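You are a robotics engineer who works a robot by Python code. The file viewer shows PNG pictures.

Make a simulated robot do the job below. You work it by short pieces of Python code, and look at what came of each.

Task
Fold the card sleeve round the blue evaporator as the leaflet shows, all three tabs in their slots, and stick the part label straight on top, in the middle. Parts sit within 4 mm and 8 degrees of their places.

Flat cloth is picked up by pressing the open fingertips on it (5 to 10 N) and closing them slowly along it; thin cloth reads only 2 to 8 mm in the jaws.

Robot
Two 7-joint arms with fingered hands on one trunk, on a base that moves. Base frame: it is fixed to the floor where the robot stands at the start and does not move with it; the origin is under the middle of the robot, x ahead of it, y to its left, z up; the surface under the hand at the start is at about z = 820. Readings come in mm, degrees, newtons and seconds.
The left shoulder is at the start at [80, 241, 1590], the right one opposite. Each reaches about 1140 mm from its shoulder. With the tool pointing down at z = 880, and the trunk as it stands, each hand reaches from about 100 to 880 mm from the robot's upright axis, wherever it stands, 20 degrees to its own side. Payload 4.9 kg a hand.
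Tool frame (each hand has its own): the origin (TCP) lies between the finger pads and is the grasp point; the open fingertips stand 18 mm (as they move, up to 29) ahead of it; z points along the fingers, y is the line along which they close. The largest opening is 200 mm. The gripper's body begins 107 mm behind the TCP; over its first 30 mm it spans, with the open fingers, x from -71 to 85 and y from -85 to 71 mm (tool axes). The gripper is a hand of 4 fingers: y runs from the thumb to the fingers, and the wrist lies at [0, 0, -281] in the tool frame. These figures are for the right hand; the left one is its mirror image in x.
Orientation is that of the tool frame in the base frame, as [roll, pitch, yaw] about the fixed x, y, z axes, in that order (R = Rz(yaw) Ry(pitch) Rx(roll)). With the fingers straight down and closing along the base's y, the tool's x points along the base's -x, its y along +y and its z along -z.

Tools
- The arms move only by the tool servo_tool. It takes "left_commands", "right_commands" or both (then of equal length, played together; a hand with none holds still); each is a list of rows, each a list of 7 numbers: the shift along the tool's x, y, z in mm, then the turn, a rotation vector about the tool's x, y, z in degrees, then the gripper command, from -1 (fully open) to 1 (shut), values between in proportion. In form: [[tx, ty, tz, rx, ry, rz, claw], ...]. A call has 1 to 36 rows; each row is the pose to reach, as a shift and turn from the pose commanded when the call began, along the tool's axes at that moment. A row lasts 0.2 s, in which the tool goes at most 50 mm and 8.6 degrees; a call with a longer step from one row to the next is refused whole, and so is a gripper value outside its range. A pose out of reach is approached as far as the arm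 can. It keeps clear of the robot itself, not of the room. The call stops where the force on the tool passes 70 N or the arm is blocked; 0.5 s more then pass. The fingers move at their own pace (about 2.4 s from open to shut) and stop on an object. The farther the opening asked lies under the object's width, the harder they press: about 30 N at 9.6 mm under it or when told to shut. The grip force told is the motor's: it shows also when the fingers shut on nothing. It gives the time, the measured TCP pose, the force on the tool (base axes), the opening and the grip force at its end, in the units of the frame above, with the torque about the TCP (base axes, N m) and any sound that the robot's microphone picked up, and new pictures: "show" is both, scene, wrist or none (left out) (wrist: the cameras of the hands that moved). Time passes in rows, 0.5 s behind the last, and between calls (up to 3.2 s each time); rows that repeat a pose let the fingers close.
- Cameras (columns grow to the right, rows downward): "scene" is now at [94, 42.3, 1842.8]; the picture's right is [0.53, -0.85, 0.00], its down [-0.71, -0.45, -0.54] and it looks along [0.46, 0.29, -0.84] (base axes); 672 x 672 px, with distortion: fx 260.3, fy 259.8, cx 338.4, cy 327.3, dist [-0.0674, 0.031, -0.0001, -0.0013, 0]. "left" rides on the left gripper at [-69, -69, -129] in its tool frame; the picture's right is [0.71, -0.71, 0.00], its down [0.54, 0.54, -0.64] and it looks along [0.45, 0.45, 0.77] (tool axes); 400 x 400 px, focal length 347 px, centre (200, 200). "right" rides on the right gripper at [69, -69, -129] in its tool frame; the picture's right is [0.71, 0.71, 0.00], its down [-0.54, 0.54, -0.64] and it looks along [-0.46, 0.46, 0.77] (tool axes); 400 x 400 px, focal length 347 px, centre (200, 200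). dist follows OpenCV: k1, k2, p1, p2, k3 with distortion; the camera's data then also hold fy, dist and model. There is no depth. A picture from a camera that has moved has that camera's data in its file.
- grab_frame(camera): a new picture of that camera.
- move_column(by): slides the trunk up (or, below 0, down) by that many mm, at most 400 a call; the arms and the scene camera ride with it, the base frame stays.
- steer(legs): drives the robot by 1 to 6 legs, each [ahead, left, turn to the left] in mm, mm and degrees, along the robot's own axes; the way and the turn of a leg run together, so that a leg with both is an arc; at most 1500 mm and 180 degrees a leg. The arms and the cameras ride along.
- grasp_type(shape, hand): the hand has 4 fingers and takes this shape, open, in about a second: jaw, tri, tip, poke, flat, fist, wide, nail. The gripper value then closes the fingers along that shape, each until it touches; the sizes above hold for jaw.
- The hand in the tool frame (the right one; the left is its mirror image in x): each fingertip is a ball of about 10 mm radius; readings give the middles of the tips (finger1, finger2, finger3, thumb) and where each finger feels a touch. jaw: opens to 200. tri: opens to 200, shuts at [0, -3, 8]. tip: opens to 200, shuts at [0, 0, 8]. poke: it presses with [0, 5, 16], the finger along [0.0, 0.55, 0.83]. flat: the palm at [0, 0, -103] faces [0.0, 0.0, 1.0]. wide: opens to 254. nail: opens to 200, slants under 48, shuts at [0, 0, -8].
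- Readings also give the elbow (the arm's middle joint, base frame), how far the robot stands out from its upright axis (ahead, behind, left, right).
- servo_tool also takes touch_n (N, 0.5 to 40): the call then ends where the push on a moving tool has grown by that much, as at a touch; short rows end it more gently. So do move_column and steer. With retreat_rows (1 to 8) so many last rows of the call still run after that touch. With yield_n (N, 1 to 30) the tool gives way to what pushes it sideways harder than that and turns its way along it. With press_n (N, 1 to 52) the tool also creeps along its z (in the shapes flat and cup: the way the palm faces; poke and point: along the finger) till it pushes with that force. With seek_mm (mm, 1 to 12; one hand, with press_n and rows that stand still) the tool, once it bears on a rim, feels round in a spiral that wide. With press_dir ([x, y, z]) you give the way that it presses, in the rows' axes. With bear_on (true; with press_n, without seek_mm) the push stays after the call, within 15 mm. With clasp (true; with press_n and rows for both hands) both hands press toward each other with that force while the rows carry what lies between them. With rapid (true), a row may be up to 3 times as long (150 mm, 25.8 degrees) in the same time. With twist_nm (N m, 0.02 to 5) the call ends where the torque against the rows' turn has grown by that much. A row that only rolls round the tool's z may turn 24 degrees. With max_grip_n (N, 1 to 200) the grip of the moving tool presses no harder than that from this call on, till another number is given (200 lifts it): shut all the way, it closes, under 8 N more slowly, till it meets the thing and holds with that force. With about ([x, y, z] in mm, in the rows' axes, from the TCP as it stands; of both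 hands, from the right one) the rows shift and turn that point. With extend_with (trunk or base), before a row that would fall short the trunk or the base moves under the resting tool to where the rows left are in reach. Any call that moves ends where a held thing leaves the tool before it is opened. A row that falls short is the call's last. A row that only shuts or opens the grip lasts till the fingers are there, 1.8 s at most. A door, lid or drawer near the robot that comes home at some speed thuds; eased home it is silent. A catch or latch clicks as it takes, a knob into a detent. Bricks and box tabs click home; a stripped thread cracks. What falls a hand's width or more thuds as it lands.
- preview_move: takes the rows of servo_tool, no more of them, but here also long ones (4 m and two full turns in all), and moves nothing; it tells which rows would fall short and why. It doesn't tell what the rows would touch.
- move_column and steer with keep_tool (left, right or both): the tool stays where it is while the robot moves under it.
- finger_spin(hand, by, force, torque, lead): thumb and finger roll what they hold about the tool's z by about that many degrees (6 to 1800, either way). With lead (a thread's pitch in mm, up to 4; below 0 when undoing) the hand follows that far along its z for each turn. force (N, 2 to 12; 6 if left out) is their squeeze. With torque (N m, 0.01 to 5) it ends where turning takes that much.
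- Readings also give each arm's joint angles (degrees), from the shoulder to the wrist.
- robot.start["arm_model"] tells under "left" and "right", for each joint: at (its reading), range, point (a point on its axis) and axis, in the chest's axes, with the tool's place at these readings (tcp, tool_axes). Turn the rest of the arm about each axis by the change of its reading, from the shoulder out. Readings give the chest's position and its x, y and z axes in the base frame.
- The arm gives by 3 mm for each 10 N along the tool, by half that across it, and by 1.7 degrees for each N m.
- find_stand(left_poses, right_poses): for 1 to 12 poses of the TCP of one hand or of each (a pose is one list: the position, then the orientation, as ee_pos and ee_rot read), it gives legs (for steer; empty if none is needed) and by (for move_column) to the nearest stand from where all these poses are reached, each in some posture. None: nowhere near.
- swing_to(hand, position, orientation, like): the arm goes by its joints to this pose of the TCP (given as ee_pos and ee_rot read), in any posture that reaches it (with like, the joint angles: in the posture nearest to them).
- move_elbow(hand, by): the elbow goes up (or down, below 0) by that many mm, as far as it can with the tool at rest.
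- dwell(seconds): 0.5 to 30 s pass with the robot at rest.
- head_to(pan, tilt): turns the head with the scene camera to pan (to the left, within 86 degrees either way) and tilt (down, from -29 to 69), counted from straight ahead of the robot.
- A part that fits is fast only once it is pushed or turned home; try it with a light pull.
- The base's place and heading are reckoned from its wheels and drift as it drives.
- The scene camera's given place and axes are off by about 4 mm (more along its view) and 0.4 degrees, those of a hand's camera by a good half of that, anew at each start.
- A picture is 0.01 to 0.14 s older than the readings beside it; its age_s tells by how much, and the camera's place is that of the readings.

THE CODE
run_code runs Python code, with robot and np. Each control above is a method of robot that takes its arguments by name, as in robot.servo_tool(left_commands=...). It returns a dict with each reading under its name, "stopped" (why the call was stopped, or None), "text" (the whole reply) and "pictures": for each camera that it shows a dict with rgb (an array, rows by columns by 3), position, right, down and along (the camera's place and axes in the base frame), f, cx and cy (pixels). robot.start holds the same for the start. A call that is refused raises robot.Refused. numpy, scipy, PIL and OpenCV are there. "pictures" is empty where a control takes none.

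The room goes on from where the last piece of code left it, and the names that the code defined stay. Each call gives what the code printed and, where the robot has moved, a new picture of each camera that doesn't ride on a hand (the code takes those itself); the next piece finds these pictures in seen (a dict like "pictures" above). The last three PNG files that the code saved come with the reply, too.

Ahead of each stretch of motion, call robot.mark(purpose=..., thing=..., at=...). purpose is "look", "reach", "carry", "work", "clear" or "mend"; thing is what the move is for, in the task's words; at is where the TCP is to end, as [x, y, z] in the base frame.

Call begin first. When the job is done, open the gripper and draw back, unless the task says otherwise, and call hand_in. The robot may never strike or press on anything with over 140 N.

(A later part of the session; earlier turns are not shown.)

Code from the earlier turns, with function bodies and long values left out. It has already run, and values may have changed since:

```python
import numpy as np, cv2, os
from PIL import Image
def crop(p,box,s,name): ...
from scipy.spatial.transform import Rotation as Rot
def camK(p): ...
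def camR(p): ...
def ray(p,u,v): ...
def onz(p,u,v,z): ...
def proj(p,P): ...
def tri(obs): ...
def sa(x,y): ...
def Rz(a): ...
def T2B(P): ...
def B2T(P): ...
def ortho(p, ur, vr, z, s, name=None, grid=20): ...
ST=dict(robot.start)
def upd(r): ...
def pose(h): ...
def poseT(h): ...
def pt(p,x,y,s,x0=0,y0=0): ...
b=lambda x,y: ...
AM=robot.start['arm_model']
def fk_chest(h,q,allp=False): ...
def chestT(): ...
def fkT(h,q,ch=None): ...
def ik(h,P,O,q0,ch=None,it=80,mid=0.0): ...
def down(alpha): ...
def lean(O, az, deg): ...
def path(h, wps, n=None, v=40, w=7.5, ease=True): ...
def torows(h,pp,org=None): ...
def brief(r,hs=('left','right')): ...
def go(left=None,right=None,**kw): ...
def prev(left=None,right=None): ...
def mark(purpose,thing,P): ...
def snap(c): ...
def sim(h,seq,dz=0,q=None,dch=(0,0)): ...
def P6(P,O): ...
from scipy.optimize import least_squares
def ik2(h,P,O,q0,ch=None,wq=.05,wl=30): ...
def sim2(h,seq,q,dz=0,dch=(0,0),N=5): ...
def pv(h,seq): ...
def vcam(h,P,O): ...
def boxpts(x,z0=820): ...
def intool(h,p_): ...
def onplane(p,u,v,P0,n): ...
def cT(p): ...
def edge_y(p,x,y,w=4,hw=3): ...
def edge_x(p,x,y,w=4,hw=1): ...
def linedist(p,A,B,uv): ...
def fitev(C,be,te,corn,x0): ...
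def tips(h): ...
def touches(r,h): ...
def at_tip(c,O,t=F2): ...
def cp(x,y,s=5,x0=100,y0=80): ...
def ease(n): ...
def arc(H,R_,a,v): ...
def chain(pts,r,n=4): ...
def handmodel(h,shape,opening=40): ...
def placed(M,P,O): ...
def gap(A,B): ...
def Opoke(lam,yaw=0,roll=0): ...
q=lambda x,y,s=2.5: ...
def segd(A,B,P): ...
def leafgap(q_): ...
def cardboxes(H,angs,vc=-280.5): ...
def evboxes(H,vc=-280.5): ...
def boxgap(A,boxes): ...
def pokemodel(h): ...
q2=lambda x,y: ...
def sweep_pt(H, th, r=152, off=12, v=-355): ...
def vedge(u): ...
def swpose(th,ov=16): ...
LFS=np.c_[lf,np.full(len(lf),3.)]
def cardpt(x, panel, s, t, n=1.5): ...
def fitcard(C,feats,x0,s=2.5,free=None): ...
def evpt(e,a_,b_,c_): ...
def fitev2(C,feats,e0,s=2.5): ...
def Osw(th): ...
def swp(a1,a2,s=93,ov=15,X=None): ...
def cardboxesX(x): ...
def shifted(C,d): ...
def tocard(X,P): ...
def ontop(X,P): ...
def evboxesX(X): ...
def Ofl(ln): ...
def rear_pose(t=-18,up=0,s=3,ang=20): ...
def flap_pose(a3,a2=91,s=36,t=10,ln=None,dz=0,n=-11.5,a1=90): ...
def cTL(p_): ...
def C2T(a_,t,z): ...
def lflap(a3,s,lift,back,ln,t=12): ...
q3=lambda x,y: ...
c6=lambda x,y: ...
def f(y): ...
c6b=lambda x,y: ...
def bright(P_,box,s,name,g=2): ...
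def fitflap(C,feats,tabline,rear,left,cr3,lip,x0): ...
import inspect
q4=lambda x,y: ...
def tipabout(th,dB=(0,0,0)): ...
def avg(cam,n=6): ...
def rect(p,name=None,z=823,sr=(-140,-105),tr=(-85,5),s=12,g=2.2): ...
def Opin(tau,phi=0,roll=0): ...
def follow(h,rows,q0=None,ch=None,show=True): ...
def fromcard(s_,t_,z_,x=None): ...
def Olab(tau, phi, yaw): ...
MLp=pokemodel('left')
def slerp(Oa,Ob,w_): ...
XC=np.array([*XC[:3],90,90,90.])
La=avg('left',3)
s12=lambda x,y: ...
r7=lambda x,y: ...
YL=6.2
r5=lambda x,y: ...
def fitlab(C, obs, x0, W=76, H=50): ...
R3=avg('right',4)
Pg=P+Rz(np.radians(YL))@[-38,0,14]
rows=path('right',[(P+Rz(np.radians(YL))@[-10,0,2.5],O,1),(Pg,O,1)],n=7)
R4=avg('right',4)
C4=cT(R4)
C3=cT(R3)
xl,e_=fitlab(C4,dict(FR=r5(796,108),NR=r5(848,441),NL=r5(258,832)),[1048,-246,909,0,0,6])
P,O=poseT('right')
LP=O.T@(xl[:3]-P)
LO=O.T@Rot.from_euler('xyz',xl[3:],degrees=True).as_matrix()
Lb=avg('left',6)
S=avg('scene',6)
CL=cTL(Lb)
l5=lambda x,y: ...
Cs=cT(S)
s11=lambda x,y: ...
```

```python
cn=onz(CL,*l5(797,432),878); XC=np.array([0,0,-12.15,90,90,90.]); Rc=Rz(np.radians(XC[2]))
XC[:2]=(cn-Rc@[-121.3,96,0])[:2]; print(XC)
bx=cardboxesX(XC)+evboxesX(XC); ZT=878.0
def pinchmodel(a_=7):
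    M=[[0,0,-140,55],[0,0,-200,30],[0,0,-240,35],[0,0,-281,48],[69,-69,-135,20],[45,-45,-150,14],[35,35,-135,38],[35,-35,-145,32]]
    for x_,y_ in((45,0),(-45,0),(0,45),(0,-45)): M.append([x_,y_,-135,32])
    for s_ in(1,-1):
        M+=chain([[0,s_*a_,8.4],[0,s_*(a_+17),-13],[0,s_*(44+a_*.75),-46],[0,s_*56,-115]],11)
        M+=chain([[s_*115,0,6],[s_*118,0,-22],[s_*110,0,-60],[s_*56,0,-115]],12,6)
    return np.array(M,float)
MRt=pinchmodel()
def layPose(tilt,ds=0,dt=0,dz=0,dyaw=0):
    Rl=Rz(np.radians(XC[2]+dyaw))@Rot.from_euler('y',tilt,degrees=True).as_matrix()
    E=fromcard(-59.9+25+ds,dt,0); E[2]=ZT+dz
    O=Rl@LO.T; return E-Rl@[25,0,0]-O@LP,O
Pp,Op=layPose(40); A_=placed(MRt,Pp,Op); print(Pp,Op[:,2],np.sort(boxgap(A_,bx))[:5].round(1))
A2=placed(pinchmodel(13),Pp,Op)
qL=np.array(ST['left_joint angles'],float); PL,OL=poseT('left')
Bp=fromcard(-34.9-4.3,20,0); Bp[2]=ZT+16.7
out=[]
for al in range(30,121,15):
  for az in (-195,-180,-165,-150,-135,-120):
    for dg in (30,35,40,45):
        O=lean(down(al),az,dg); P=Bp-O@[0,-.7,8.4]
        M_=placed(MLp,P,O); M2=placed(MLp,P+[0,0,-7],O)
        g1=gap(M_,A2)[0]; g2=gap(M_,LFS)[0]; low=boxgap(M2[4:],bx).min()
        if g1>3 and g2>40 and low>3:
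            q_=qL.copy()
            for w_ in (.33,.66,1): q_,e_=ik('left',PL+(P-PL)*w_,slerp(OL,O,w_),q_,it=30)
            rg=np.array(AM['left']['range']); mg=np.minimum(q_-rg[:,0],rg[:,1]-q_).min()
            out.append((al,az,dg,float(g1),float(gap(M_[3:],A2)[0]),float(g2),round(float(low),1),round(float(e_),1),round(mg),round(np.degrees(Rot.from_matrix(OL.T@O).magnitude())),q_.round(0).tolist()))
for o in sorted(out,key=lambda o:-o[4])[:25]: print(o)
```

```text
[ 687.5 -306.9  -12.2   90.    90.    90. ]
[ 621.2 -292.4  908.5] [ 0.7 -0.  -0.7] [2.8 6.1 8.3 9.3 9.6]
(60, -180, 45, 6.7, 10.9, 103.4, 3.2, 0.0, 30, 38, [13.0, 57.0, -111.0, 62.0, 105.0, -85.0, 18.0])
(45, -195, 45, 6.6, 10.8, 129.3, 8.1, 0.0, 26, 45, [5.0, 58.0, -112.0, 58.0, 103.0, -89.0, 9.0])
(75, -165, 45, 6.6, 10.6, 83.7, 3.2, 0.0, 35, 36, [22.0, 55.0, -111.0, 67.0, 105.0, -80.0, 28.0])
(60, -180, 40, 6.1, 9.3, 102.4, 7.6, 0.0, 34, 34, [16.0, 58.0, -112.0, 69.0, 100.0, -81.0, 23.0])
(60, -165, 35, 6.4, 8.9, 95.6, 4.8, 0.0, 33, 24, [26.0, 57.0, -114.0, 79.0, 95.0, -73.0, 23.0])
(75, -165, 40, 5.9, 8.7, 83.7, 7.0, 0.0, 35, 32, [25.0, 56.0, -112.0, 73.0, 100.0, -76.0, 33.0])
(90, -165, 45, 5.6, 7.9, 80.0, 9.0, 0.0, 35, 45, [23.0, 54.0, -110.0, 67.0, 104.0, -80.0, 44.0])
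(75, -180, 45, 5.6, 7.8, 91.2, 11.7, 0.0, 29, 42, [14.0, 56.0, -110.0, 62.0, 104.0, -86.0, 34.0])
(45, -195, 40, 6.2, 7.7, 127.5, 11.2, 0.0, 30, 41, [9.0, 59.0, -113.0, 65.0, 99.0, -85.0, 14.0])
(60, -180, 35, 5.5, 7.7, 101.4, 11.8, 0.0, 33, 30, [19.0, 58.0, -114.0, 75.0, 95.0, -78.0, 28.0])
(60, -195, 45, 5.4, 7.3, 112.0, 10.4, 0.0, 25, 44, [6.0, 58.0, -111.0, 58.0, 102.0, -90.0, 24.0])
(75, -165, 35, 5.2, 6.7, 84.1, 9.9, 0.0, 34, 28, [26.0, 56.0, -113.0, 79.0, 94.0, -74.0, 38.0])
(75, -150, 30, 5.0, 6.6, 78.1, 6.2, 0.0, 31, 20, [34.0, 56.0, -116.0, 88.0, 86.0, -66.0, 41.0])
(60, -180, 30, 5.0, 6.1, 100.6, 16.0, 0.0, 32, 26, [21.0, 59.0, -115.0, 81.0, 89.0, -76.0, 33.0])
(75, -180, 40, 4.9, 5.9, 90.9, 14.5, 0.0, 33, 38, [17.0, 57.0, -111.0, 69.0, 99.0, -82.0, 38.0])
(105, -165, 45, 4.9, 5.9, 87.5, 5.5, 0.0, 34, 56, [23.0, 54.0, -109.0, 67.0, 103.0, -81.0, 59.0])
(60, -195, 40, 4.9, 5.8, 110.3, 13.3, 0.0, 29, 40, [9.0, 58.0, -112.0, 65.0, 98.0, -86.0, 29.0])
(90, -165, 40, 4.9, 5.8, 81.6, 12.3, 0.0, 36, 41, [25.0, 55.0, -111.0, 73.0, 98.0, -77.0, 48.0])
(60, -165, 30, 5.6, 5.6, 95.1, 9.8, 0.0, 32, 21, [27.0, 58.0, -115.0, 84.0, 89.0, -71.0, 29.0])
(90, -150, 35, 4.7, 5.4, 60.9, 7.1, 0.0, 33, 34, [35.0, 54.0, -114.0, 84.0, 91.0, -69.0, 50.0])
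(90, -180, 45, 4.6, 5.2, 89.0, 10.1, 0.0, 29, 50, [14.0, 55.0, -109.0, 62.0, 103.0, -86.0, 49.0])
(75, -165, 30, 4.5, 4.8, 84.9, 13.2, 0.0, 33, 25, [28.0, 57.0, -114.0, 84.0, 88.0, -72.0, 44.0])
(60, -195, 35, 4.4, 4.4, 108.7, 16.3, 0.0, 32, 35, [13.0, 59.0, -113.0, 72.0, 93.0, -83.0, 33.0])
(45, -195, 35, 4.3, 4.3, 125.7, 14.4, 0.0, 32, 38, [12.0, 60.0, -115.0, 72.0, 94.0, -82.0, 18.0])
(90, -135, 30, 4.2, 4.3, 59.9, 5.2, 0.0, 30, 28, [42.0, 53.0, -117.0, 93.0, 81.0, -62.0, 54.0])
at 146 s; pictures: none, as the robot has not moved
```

```python
g_=boxgap(A_,bx); 
for i in np.argsort(g_)[:4]: print(MRt[i].round(0),tocard(XC,A_[i,:3]).round(1),g_[i].round(1))
OLp=lean(down(70),-168,38); PLp=Bp-OLp@[0,-.7,8.4]
Ph,Oh=layPose(40,dz=12)
PLh=PLp+Rc@[18,22,45]
V=cT(vcam('left',PLh,OLp)); print('cam',tocard(XC,V['position']))
def labcorners(P,O): return np.array([P+O@(LP+LO@k) for k in ((25,-38,0),(-25,-38,0),(-25,38,0),(25,38,0))])
top=np.array([fromcard(s_,t_,56.5) for s_,t_ in((1.5,-96),(-121.3,-96),(-121.3,96),(1.5,96))])
im=La['rgb'].copy()
for poly,col in((labcorners(Ph,Oh),(255,255,255)),(top,(255,0,0))): cv2.polylines(im,[proj(V,poly).round().astype('i4')],True,col,1)
for m_ in placed(MRt,Ph,Oh)[12:]:
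    d_=(m_[:3]-V['position'])@V['along']
    if d_>20: cv2.circle(im,tuple(int(k) for k in proj(V,m_[:3])[0]),int(347*m_[3]/d_),(0,255,0),1)
V2=cT(vcam('right',Ph,Oh)); im2=R4['rgb'].copy()
for poly,col in((labcorners(Ph,Oh),(0,0,255)),(top,(255,0,0))): cv2.polylines(im2,[proj(V2,poly).round().astype('i4')],True,col,1)
Image.fromarray(cv2.resize(np.hstack([im,im2]),None,fx=2,fy=2)).save('sim.png')
PR,OR_=poseT('right')
rw=[((930,-268,965),slerp(OR_,Oh,.3),1),((760,-292,985),slerp(OR_,Oh,.75),1),(Ph+[8,0,28],Oh,1),(Ph,Oh,1)]
rrows=path('right',rw,n=18)
lrows=[(PL,OL,-1)]*8+path('left',[(PLh+[0,45,45],slerp(OL,OLp,.75),-1),(PLh,OLp,-1)],n=10)
r_=prev(left=lrows,right=rrows)
for (a_,b_) in zip(lrows,rrows):
    Al=placed(MLp,a_[0],a_[1]); Br=placed(MRt,b_[0],b_[1])
    print(a_[0].round(0),b_[0].round(0),'hands',gap(Al,Br)[0],'leaf',gap(Al,LFS)[0],gap(Br,LFS)[0],'pack',boxgap(Al,bx).min().round(1),boxgap(Br,bx).min().round(1))
```

```text
[115.   0.   6.  12.] [ -53.3 -113.    71.6] 2.8
[116.   0.   0.  12.] [ -57.1 -114.4   75.5] 6.1
[ 0.  7.  8. 11.] [-67.    1.3  76.2] 8.3
[ 0. 13.  1. 11.] [-76.    0.4  77.2] 9.3
cam [ -2.8  25.8 284.6]
18 rows: every row is in reach
left fingertips at the last pose, as now bent (base frame): [[752.0, 20.0, 988.0], [775.0, 50.0, 958.0], [741.0, 83.0, 965.0], [723.0, 34.0, 939.0]]
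right fingertips at the last pose, as now bent (base frame): [[725.0, -124.0, 905.0], [688.0, -15.0, 909.0], [657.0, 95.0, 927.0], [697.0, -13.0, 920.0]]
[ 586. -111. 1023.] [1014. -253.  919.] hands 162.4 leaf 90.8 168.5 pack 141.8 45.4
[ 586. -111. 1023.] [ 996. -256.  933.] hands 146.5 leaf 90.8 154.3 pack 141.8 62.7
[ 586. -111. 1023.] [ 973. -261.  947.] hands 131.5 leaf 90.8 139.8 pack 141.8 80.3
[ 586. -111. 1023.] [ 949. -265.  959.] hands 122.6 leaf 90.8 124.9 pack 141.8 94.7
[ 586. -111. 1023.] [ 925. -269.  966.] hands 119.0 leaf 90.8 107.7 pack 141.8 96.1
[ 586. -111. 1023.] [ 899. -274.  971.] hands 102.9 leaf 90.8 93.6 pack 141.8 89.6
[ 586. -111. 1023.] [ 872. -278.  976.] hands 90.5 leaf 90.8 83.6 pack 141.8 88.3
[ 586. -111. 1023.] [ 845. -283.  979.] hands 82.4 leaf 90.8 78.7 pack 141.8 92.4
[ 597. -118. 1023.] [ 818. -287.  982.] hands 67.1 leaf 83.9 75.5 pack 136.3 91.3
[ 618. -133. 1021.] [ 791. -291.  984.] hands 26.9 leaf 75.6 72.8 pack 127.2 84.4
[ 640. -151. 1017.] [ 764. -292.  985.] hands -6.6 leaf 57.1 73.7 pack 118.9 82.5
[ 659. -169. 1012.] [ 735. -292.  984.] hands -12.6 leaf 37.1 76.3 pack 110.3 83.3
[ 672. -186. 1005.] [ 704. -292.  979.] hands -17.6 leaf 20.6 81.0 pack 101.5 79.4
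[ 680. -204.  997.] [ 674. -292.  972.] hands 0.1 leaf 18.3 89.8 pack 93.3 64.5
[ 681. -222.  987.] [ 648. -292.  962.] hands 20.2 leaf 30.4 99.0 pack 86.4 49.0
[ 681. -240.  971.] [ 631. -292.  950.] hands 28.7 leaf 46.3 104.4 pack 75.6 37.9
[ 681. -254.  954.] [ 623. -292.  933.] hands 36.6 leaf 60.5 103.9 pack 59.4 21.7
[ 681. -261.  946.] [ 621. -292.  921.] hands 35.4 leaf 68.2 102.1 pack 51.0 11.1
at 146 s; pictures: scene, sim.png
```

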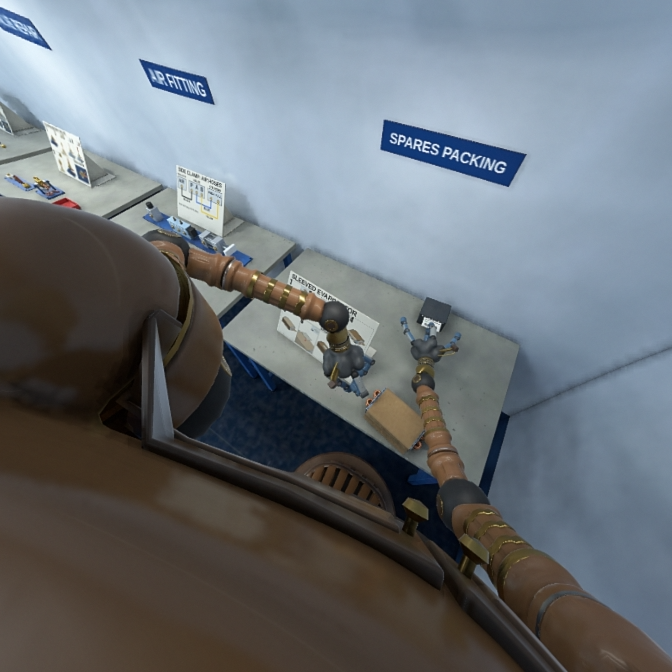

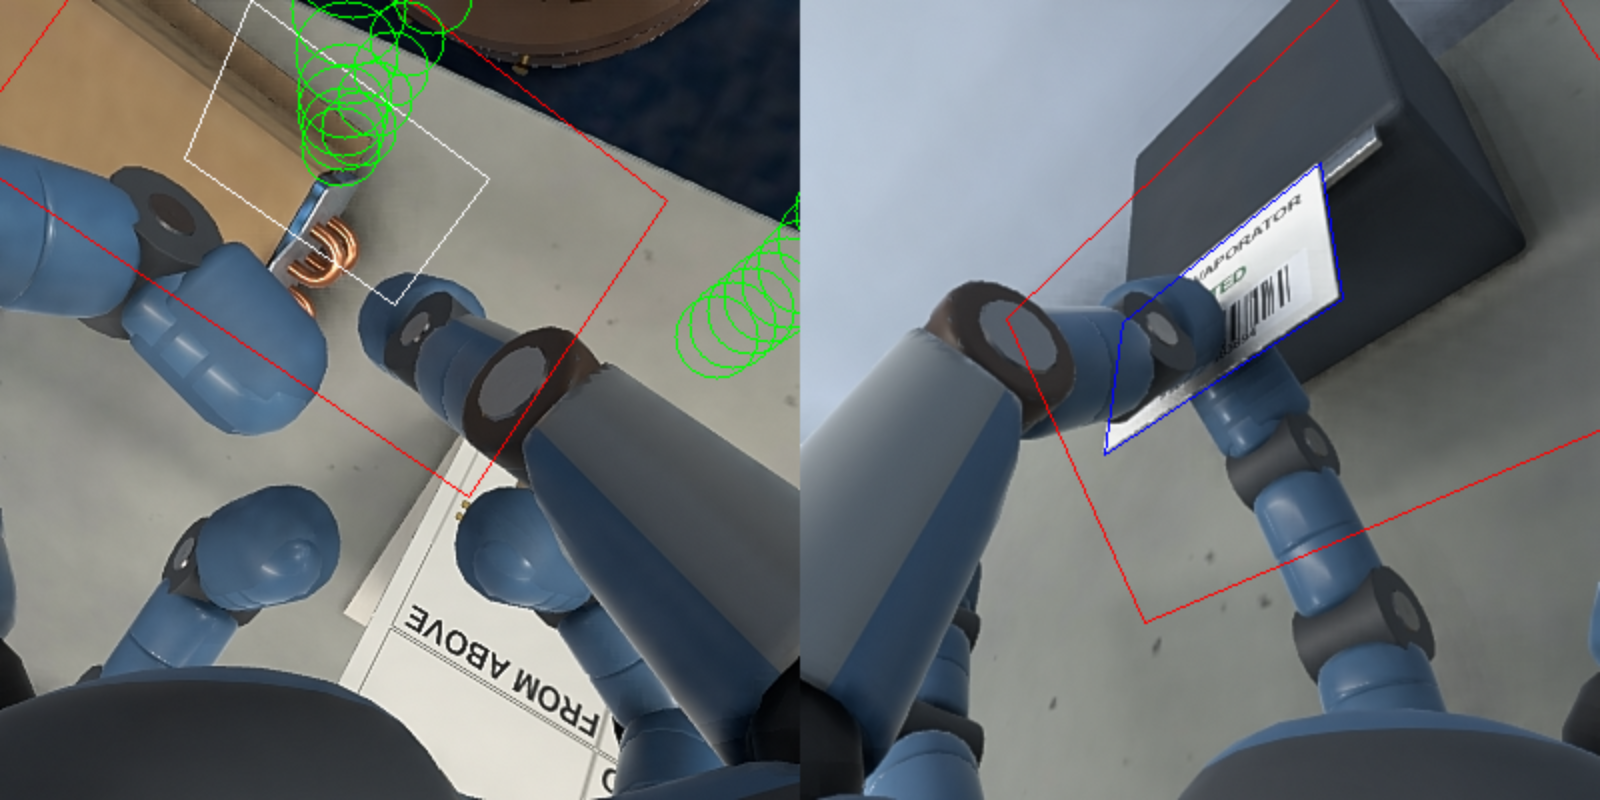

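```python
rrows=path('right',rw,n=17)
lrows=[(PL,OL,-1)]*12+path('left',[((640,-205,1005),slerp(OL,OLp,.35),-1),(PLh,OLp,-1)],n=9)
rr2=rrows+[rrows[-1]]*(len(lrows)-len(rrows))
r_=prev(left=lrows,right=rrows)
G=[]
for (a_,b_) in zip(lrows,rr2):
    Al=placed(MLp,a_[0],a_[1]); Br=placed(MRt,b_[0],b_[1])
    G.append((gap(Al,Br)[0],gap(Al,LFS)[0],gap(Br,LFS)[0],boxgap(Al,bx).min().round(1),boxgap(Br,bx).min().round(1)))
G=np.array(G); print(G[10:])
# forearm of the left against the leaflet
o_=follow('left',lrows[12:],show=False); mn=1e9
for q_,e_ in o_:
    pts=fkT('left',q_)[2]; F_=np.array(chain([pts[3],pts[5]],50,12)); mn=min(mn,gap(F_,LFS)[0])
print('forearm',mn,o_[-1][0].round(0))
if 'every row' in r_['text'] and G[:,0].min()>20 and G[:,1:3].min()>35 and mn>35:
    mark('carry','part label',Ph)
    r=go(left=lrows,right=rrows)
    L5=avg('left',4); R5=avg('right',4)
    bright(L5,(0,0,400,400),2.5,'L.png',1.0); bright(R5,(0,0,400,400),2.5,'R.png',1.0)
```

```text
21 rows: every row is in reach
left fingertips at the last pose, as now bent (base frame): [[752.0, 20.0, 988.0], [775.0, 50.0, 958.0], [741.0, 83.0, 965.0], [723.0, 34.0, 939.0]]
right fingertips at the last pose, as now bent (base frame): [[725.0, -124.0, 905.0], [688.0, -15.0, 909.0], [657.0, 95.0, 927.0], [697.0, -13.0, 920.0]]
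[[ 44.7  90.8  75.2 141.8  83.3]
 [ 39.5  90.8  79.1 141.8  80.8]
 [ 28.5  90.1  87.8 135.2  68.2]
 [ 17.7  91.5  97.9 123.6  50.7]
 [ -6.7  76.2 104.3 112.8  38.8]
 [ 15.3  60.9 104.1 105.7  22.4]
 [ 37.3  51.7 102.1  99.9  11.1]
 [ 36.6  49.1 102.1  91.5  11.1]
 [ 32.1  54.2 102.1  75.8  11.1]
 [ 35.8  62.8 102.1  59.6  11.1]
 [ 35.4  68.2 102.1  51.   11.1]]
forearm 72.6 [  26.   61. -112.   79.  100.  -79.   32.]
at 146 s; pictures: scene
```

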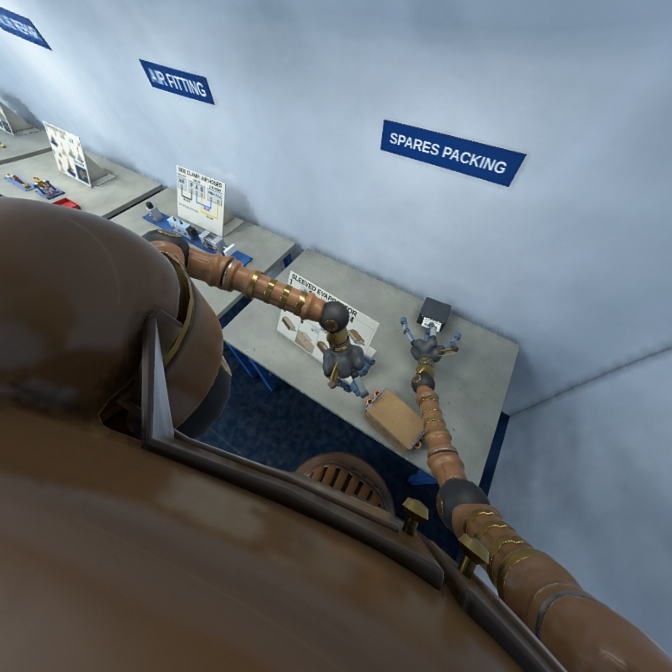

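```python
lrows=[(PL,OL,-1)]*15+path('left',[((642,-200,1012),slerp(OL,OLp,.35),-1),(PLh,OLp,-1)],n=9)
rr2=rrows+[rrows[-1]]*(len(lrows)-len(rrows))
r_=prev(left=lrows,right=rrows)
G=[]
for (a_,b_) in zip(lrows,rr2):
    Al=placed(MLp,a_[0],a_[1]); Br=placed(MRt,b_[0],b_[1])
    G.append((gap(Al,Br)[0],gap(Al,LFS)[0],gap(Br,LFS)[0],boxgap(Al,bx).min().round(1),boxgap(Br,bx).min().round(1)))
G=np.array(G); print(G[10:])
if 'every row' in r_['text'] and G[:,0].min()>20 and G[:,1:3].min()>35:
    mark('carry','part label',Ph)
    r=go(left=lrows,right=rrows)
    L5=avg('left',4); R5=avg('right',4)
    bright(L5,(0,0,400,400),2.5,'L.png',1.0); bright(R5,(0,0,400,400),2.5,'R.png',1.0)
```

```text
24 rows: every row is in reach
left fingertips at the last pose, as now bent (base frame): [[752.0, 20.0, 988.0], [775.0, 50.0, 958.0], [741.0, 83.0, 965.0], [723.0, 34.0, 939.0]]
right fingertips at the last pose, as now bent (base frame): [[725.0, -124.0, 905.0], [688.0, -15.0, 909.0], [657.0, 95.0, 927.0], [697.0, -13.0, 920.0]]
[[ 44.7  90.8  75.2 141.8  83.3]
 [ 39.5  90.8  79.1 141.8  80.8]
 [ 38.7  90.8  87.8 141.8  68.2]
 [ 46.7  90.8  97.9 141.8  50.7]
 [ 50.2  90.8 104.3 141.8  38.8]
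 [ 43.   89.3 104.1 135.5  22.4]
 [ 34.2  90.4 102.1 124.9  11.1]
 [ 25.4  75.1 102.1 116.   11.1]
 [ 30.1  60.3 102.1 110.8  11.1]
 [ 41.2  50.8 102.1 106.2  11.1]
 [ 43.   47.3 102.1  96.5  11.1]
 [ 35.8  52.4 102.1  79.8  11.1]
 [ 36.7  62.  102.1  61.   11.1]
 [ 35.4  68.2 102.1  51.   11.1]]
t 151.8 stopped: None {}
  left P [ 680.9 -262.6  944.8] z [-0.606, -0.125, -0.786] y [0.761, -0.381, -0.526] F [-0.9 -0.   0.2] M [0.01, -0.02, 0.01] open 0.0 grip 0.1 q [25.6, 60.9, -112.3, 78.7, 100.4, -78.5, 32.4]
  right P [ 622.1 -293.   921.3] z [0.709, -0.019, -0.705] y [-0.696, 0.149, -0.703] F [-0.1 -0.1  0. ] M [0.03, 0.02, -0.01] open 0.0 grip 11.9 q [-33.4, -26.1, -17.5, 113.5, -46.4, -62.3, -110.8]
   > right_touch: [-, [-0.2, 0.0, 6.7], -, [0.2, -0.4, 6.9]]
   > left joints allow a turn about the tool's z of: [200.0, -140.0]
   > right joints allow a turn about the tool's z of: [80.0, -70.0]
at 152 s; pictures: scene, L.png, R.png
```

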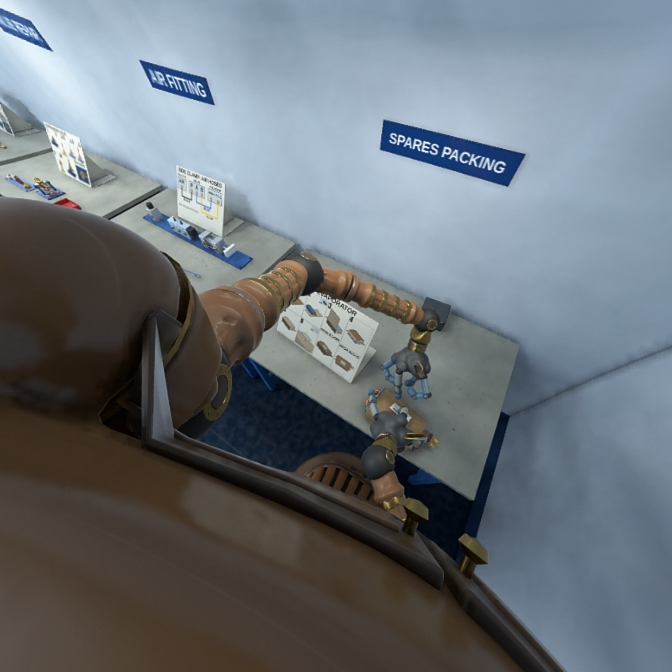

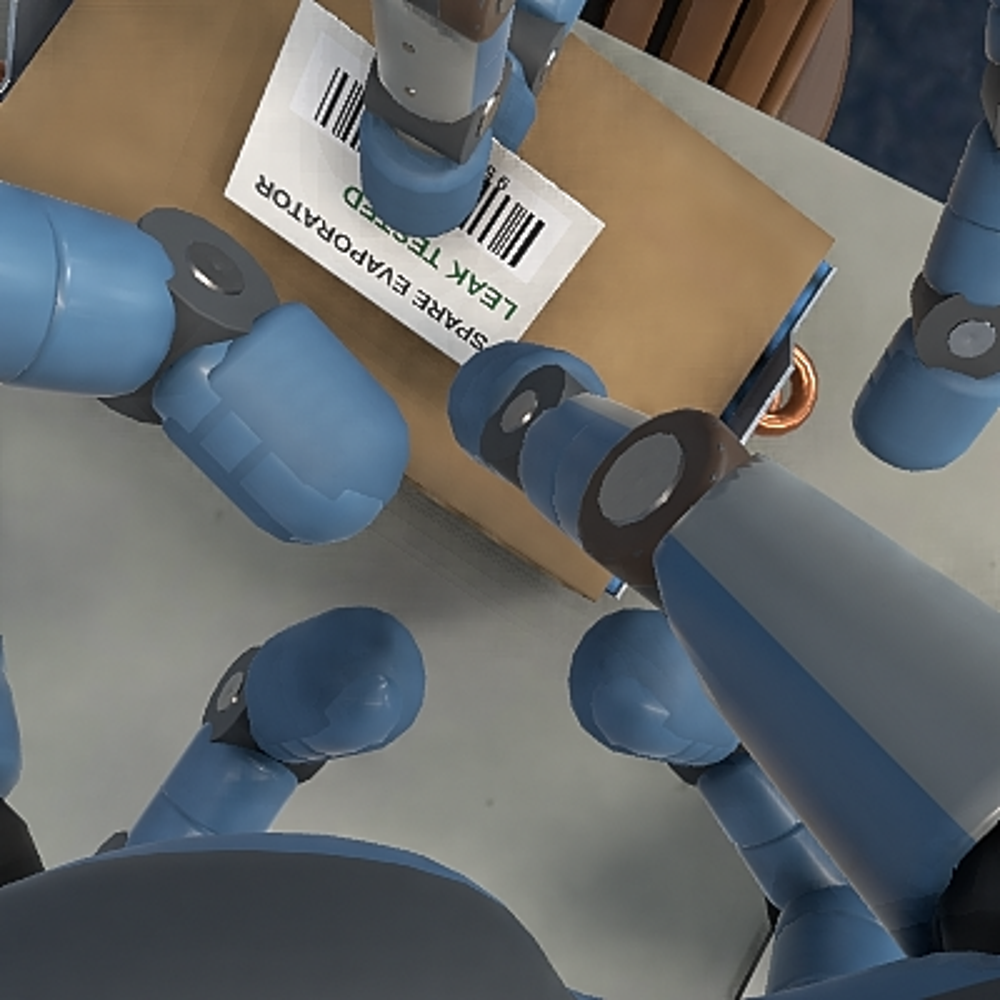

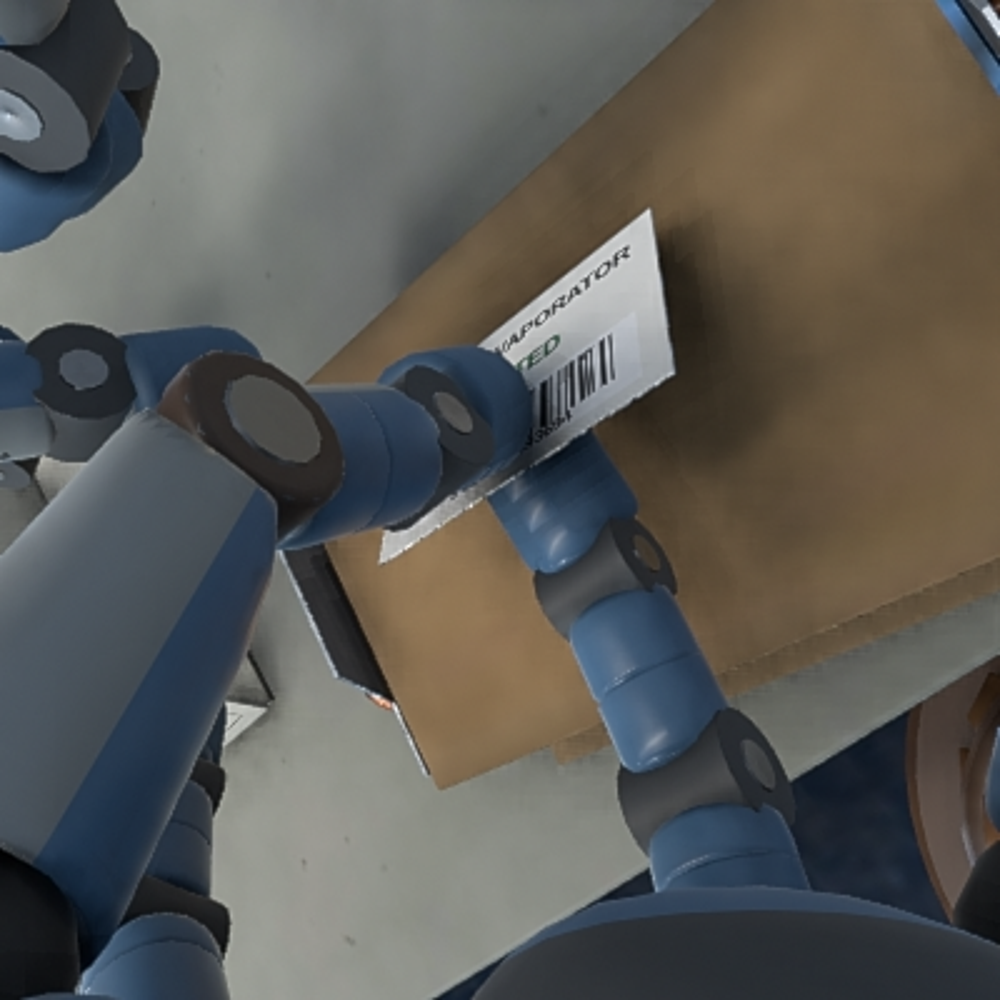

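```python
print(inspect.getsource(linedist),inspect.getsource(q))
TW,TD=96,61.4
def jointfit(CLs,CRs,obsL,obsR,x0,W=76,H=50,verbose=True,fixsize=True):
    # everything in the top panel's frame (origin: middle of its outer face)
    def unpack(y):
        Rt=Rz(np.radians(y[2])); Tc=np.array([y[0],y[1],ZT])
        Rl=Rot.from_euler('xyz',y[6:9],degrees=True).as_matrix()
        w_,h_,td=y[15:18]
        pts={k:Tc+Rt@(y[3:6]+Rl@np.array(v)) for k,v in dict(FR=(h_/2,-w_/2,0),NR=(-h_/2,-w_/2,0),NL=(-h_/2,w_/2,0),FL=(h_/2,w_/2,0)).items()}
        pts.update({k:Tc+Rt@np.array(v) for k,v in dict(tFR=(td,-TW,0),tNR=(-td,-TW,0),tNL=(-td,TW,0),tFL=(td,TW,0)).items()})
        return pts,Rl
    def f(y):
        pts,_=unpack(y); r_=[]
        for C,obs,off in((CLs,obsL,y[9:12]),(CRs,obsR,y[12:15])):
            if C is None: continue
            C=dict(C); C['position']=C['position']+off
            for k,uv in obs:
                if isinstance(k,str): r_+=list((proj(C,pts[k])[0]-np.array(uv))/.5)
                else: r_.append(linedist(C,pts[k[0]],pts[k[1]],uv)/.5)
        r_+=list(y[9:15]/2.5)+[(y[15]-W)/1.5,(y[16]-H)/1.5,(y[17]-TD)/.7]
        return np.array(r_,float)
    s_=least_squares(f,np.r_[x0,np.zeros(6),W,H,TD]); y=s_.x; pts,Rl=unpack(y)
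    cov=np.linalg.pinv(s_.jac.T@s_.jac)
    if verbose:
        print('top',y[:3].round(2),'label',y[3:9].round(2),'+-',np.sqrt(np.diag(cov))[3:9].round(2),'offs',y[9:15].round(1),'size',y[15:].round(1),'maxres px',np.abs(s_.fun[:-9]).max().round(2)/2)
        for k,v in (('FR',(y[16]/2,-y[15]/2,0)),('FL',(y[16]/2,y[15]/2,0))): print(k,(y[3:6]+Rl@np.array(v)).round(2))
    return y,pts
obsL=[('FR',q(224,194)),('NL',q(607,223)),(('FR','NR'),q(302,0)),(('NL','FL'),q(520,342)),(('FR','FL'),q(462,364)),(('NR','NL'),q(318,0)),(('NR','NL'),q(497,142)),
 ('tNL',q(834,240)),('tFL',q(597,601)),(('tNL','tNR'),q(575,35)),(('tFL','tFR'),q(405,478)),(('tFR','tNR'),q(60,0)),(('tFR','tNR'),q(0,103))]
obsR=[('FR',q(650,208)),('NR',q(676,373)),('NL',q(379,565)),(('FR','FL'),q(480,345)),
 ('tNL',q(440,791)),(('tNL','tNR'),q(1000,557)),(('tFL','tFR'),q(716,0)),(('tFL','tFR'),q(308,382)),(('tFR','tNR'),q(935,0)),(('tFR','tNR'),q(1000,100)),(('tFL','tNL'),q(328,545))]
Tc0=fromcard(-59.9,0,0)
y5,pts5=jointfit(cTL(L5),cT(R5),obsL,obsR,[Tc0[0],Tc0[1],XC[2],6,0,28,0,40,0])
print(Tc0)
def overlay(p,C,off,pts,s_=2.5):
    C=dict(C); C['position']=C['position']+off
    im=cv2.resize(p['rgb'],None,fx=s_,fy=s_,interpolation=cv2.INTER_CUBIC)
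    for ks,col in((('FR','NR','NL','FL'),(255,0,0)),(('tFR','tNR','tNL','tFL'),(0,255,0))):
        uv=(proj(C,np.array([pts[k] for k in ks]))+.5)*s_-.5
        cv2.polylines(im,[(uv*16).round().astype('i4')],True,col,1,cv2.LINE_AA,4)
    return im
Image.fromarray(overlay(L5,cTL(L5),y5[9:12],pts5)[:650]).save('L.png'); Image.fromarray(overlay(R5,cT(R5),y5[12:15],pts5)[:850]).save('R.png')
```

```text
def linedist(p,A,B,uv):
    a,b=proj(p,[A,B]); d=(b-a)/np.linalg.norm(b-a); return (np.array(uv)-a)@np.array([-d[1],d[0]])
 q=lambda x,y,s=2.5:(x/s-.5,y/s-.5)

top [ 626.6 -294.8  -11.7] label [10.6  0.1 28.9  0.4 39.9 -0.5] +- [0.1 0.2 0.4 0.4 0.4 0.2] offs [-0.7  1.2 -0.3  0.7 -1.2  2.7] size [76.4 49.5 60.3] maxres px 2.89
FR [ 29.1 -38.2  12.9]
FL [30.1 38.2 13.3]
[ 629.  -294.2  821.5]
at 152 s; pictures: L.png, R.png
```

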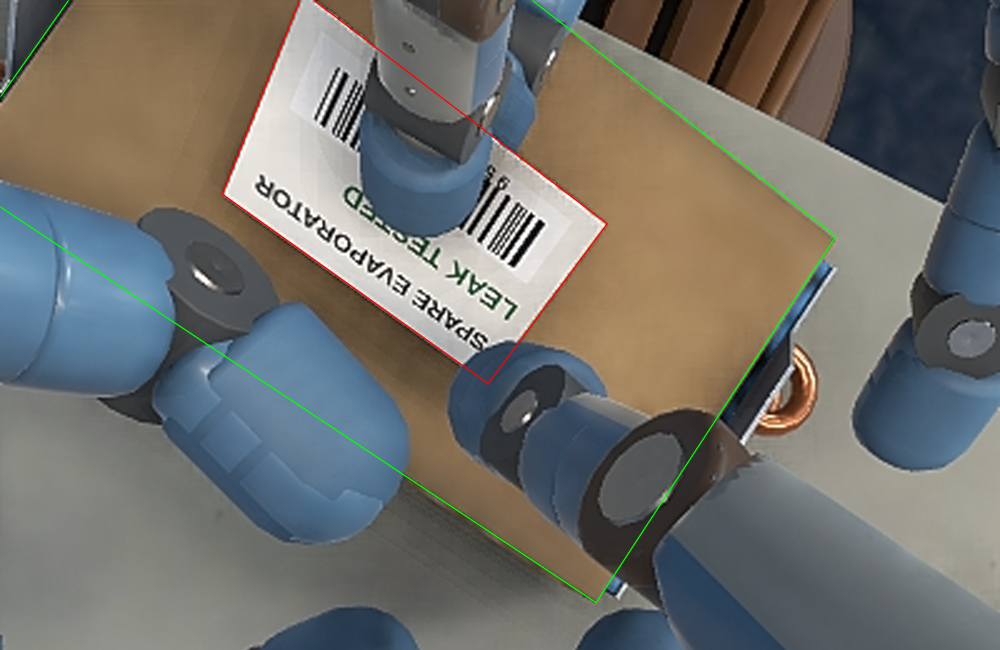

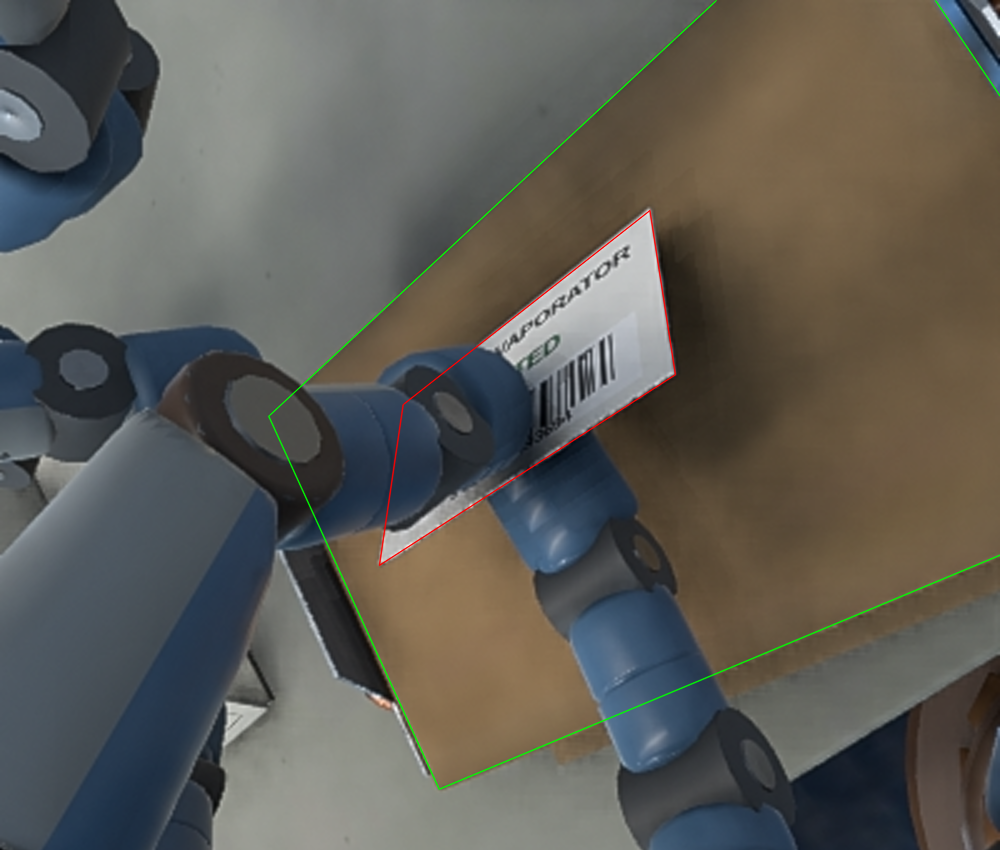

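```python
from scipy.ndimage import map_coordinates
def edgepts(p,C,A,B,fr,rng=4,minc=10):
    im=p['rgb'].astype(float); out=[]
    a_,b_=proj(C,np.array([A,B])); d=(b_-a_)/np.linalg.norm(b_-a_); n_=np.array([-d[1],d[0]])
    for f_ in fr:
        c=proj(C,np.array(A)+(np.array(B)-A)*f_)[0]
        if not(3<c[0]<396 and 3<c[1]<396): continue
        ks=np.arange(-rng,rng+.01,.1); prof=0
        for j in (-1.5,-.5,.5,1.5):
            xy=c+j*d+ks[:,None]*n_
            prof=prof+np.stack([map_coordinates(im[...,ch],[xy[:,1],xy[:,0]],order=3,mode='nearest') for ch in range(3)],1)/4
        g=np.linalg.norm(prof[10:]-prof[:-10],axis=1); i=g.argmax()
        if g[i]>minc and 0<i<len(g)-1: out.append((c+ks[i+5]*n_,round(ks[i+5],1),round(g[i])))
    return out
def off_(C,o): C=dict(C); C['position']=C['position']+o; return C
CL5=off_(cTL(L5),y5[9:12]); CR5=off_(cT(R5),y5[12:15])
specL={('FR','NR'):[.15,.4,.65,.85],('NL','FL'):[.1,.3,.55],('FR','FL'):[.08,.3,.55,.8],('NR','NL'):[.1,.16,.72,.8,.92],('tNL','tNR'):[.03,.12,.22,.32,.38],('tFL','tFR'):[.04,.12,.2,.28],('tFR','tNR'):[.3,.35,.4,.45,.5],('tNL','tFL'):[.03,.06,.1,.2,.3,.97]}
specR={('FR','NR'):[.15,.4,.65,.85],('FR','FL'):[.08,.3,.5],('NR','NL'):[.08,.2,.8,.92],('tNL','tNR'):[.03,.12,.22,.7,.8],('tFL','tFR'):[.2,.4,.6,.75],('tFR','tNR'):[.35,.4,.45,.5],('tNL','tFL'):[.03,.1,.2,.3,.45]}
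oL=[];oR=[]
for p,C,spec,o in((L5,CL5,specL,oL),(R5,CR5,specR,oR)):
    for k,fr in spec.items():
        e=edgepts(p,C,pts5[k[0]],pts5[k[1]],fr); print(k,[(x_[1],x_[2]) for x_ in e]); o+=[(k,x_[0]) for x_ in e]
bright(L5,(0,0,80,80),8,'L.png',1.5)
```

```text
('FR', 'NR') [(np.float64(0.6), 266), (np.float64(0.7), 244), (np.float64(0.7), 227), (np.float64(0.7), 172)]
('NL', 'FL') [(np.float64(0.3), 187), (np.float64(0.4), 222), (np.float64(0.6), 206)]
('FR', 'FL') [(np.float64(0.0), 256), (np.float64(0.0), 269), (np.float64(0.1), 259), (np.float64(0.2), 221)]
('NR', 'NL') [(np.float64(-0.1), 214), (np.float64(0.3), 192), (np.float64(0.3), 209), (np.float64(0.3), 244), (np.float64(0.3), 238)]
('tNL', 'tNR') [(np.float64(-0.9), 61), (np.float64(-0.7), 45), (np.float64(-0.7), 41), (np.float64(-0.7), 29), (np.float64(-1.0), 16)]
('tFL', 'tFR') [(np.float64(-1.4), 54), (np.float64(0.3), 34), (np.float64(0.5), 40), (np.float64(-1.9), 43)]
('tFR', 'tNR') [(np.float64(1.6), 154), (np.float64(1.7), 150)]
('tNL', 'tFL') [(np.float64(-0.7), 47), (np.float64(-2.0), 30), (np.float64(-0.8), 107), (np.float64(-0.9), 74), (np.float64(-0.8), 141), (np.float64(0.0), 55)]
('FR', 'NR') [(np.float64(-0.1), 155), (np.float64(-0.1), 187), (np.float64(0.0), 170), (np.float64(-0.1), 138)]
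('FR', 'FL') [(np.float64(0.8), 186), (np.float64(0.5), 196), (np.float64(0.3), 183)]
('NR', 'NL') [(np.float64(0.4), 161), (np.float64(0.8), 152), (np.float64(-0.3), 114), (np.float64(-0.5), 145)]
('tNL', 'tNR') [(np.float64(1.0), 48), (np.float64(1.1), 39), (np.float64(1.3), 16), (np.float64(0.7), 30)]
('tFL', 'tFR') [(np.float64(0.1), 49), (np.float64(0.3), 20), (np.float64(-0.1), 21), (np.float64(-0.1), 38)]
('tFR', 'tNR') [(np.float64(0.0), 25)]
('tNL', 'tFL') [(np.float64(-1.4), 27), (np.float64(-1.8), 185), (np.float64(-1.7), 205), (np.float64(-1.2), 111), (np.float64(-1.2), 98)]
at 152 s; pictures: L.png
```

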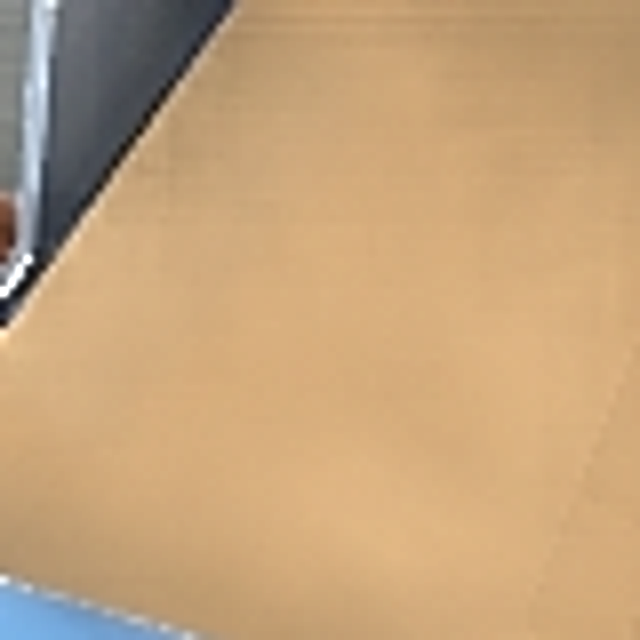

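```python
y5b,pts5b=jointfit(cTL(L5),cT(R5),oL,oR,y5[:9])
P,O=poseT('right'); print('pinch',tocard(XC,P+O@[0,0,8.3]),'tips',[tocard(XC,t_).round(1) for t_ in tips('right')])
print({k:tocard(XC,v).round(1) for k,v in pts5b.items()})
```

```text
top [ 626.6 -294.4  -11.8] label [10.6 -0.6 29.4  0.2 40.1 -0.4] +- [0.1 0.1 0.3 0.5 0.4 0.3] offs [-1.   0.9  0.2  1.  -0.9  1.5] size [75.9 49.5 60.3] maxres px 1.605
FR [ 29.2 -38.7  13.3]
FL [29.9 37.2 13.5]
pinch [-61.    0.9  93.9] tips [array([ -51.8, -112.7,   85.3]), array([-67. ,   0.4,  90.2]), array([-73.5, 114.9, 106.5]), array([-56.6,  -0.1,  99.4])]
{'FR': array([-32.8, -39.2,  69.8]), 'NR': array([-70.8, -39.2, 101.7]), 'NL': array([-70.5,  36.8, 101.9]), 'FL': array([-32.5,  36.7,  70. ]), 'tFR': array([ -1.4, -96.3,  56.5]), 'tNR': array([-122. ,  -97. ,   56.5]), 'tNL': array([-123.1,   95. ,   56.5]), 'tFL': array([-2.4, 95.7, 56.5])}
at 152 s; pictures: none, as the robot has not moved
```

```python
PR,OR_=poseT('right'); PL,OL=poseT('left')
PRg=PR+Rc@[-5.0,0.75,-10.9]
BL=fromcard(-37.5,19.5,83.5); PLg=PL+(BL-tips('left')[3])
rrows=path('right',[(PR+Rc@[-3.5,.5,-5],OR_,1),(PRg,OR_,1)],n=5)
lrows=path('left',[(PLg,OL,-1)],n=7)
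r_=prev(left=lrows,right=rrows)
print(gap(placed(MLp,PLg,OL),placed(MRt,PRg,OR_)),boxgap(placed(MRt,PRg,OR_),bx).min())
mark('carry','part label',PRg)
if 'every row' in r_['text']:
    r=go(left=lrows,right=rrows)
    L6=avg('left',4); R6=avg('right',4)
    bright(L6,(0,0,400,400),2.5,'L.png',1.0); bright(R6,(0,0,400,400),2.5,'R.png',1.0)
    print(tocard(XC,tips('left')[3]),poseT('right')[0]-PRg)
```

```text
7 rows: every row is in reach
left fingertips at the last pose, as now bent (base frame): [[740.0, -4.0, 954.0], [763.0, 25.0, 925.0], [729.0, 59.0, 931.0], [711.0, 10.0, 906.0]]
right fingertips at the last pose, as now bent (base frame): [[720.0, -124.0, 894.0], [682.0, -15.0, 899.0], [652.0, 95.0, 916.0], [692.0, -13.0, 909.0]]
(np.float64(7.9), [655.0, -281.0, 905.0], [628.0, -292.0, 909.0]) 3.860352961335103
t 153.5 stopped: None {}
  left P [ 657.4 -278.3  912.5] z [-0.606, -0.125, -0.786] y [0.761, -0.381, -0.526] F [-0.  -0.9  0.7] M [0.03, -0.0, -0.03] open 0.0 grip 0.1 q [24.1, 57.6, -113.1, 76.9, 98.3, -76.4, 32.6]
  right P [ 616.6 -291.1  909.9] z [0.707, -0.017, -0.707] y [-0.697, 0.147, -0.702] F [ 0.2 -0.1 -1. ] M [0.0, 0.0, -0.01] open 0.0 grip 11.7 q [-33.4, -26.1, -17.9, 111.9, -47.2, -61.5, -109.3]
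   > right_touch: [-, [0.2, 0.2, 6.7], -, [0.4, -0.1, 7.3]]
   > left joints allow a turn about the tool's z of: [200.0, -140.0]
   > right joints allow a turn about the tool's z of: [80.0, -70.0]
[-40.6  20.3  84.4] [-0.8  0.1 -0.5]
at 154 s; pictures: scene, L.png, R.png
```

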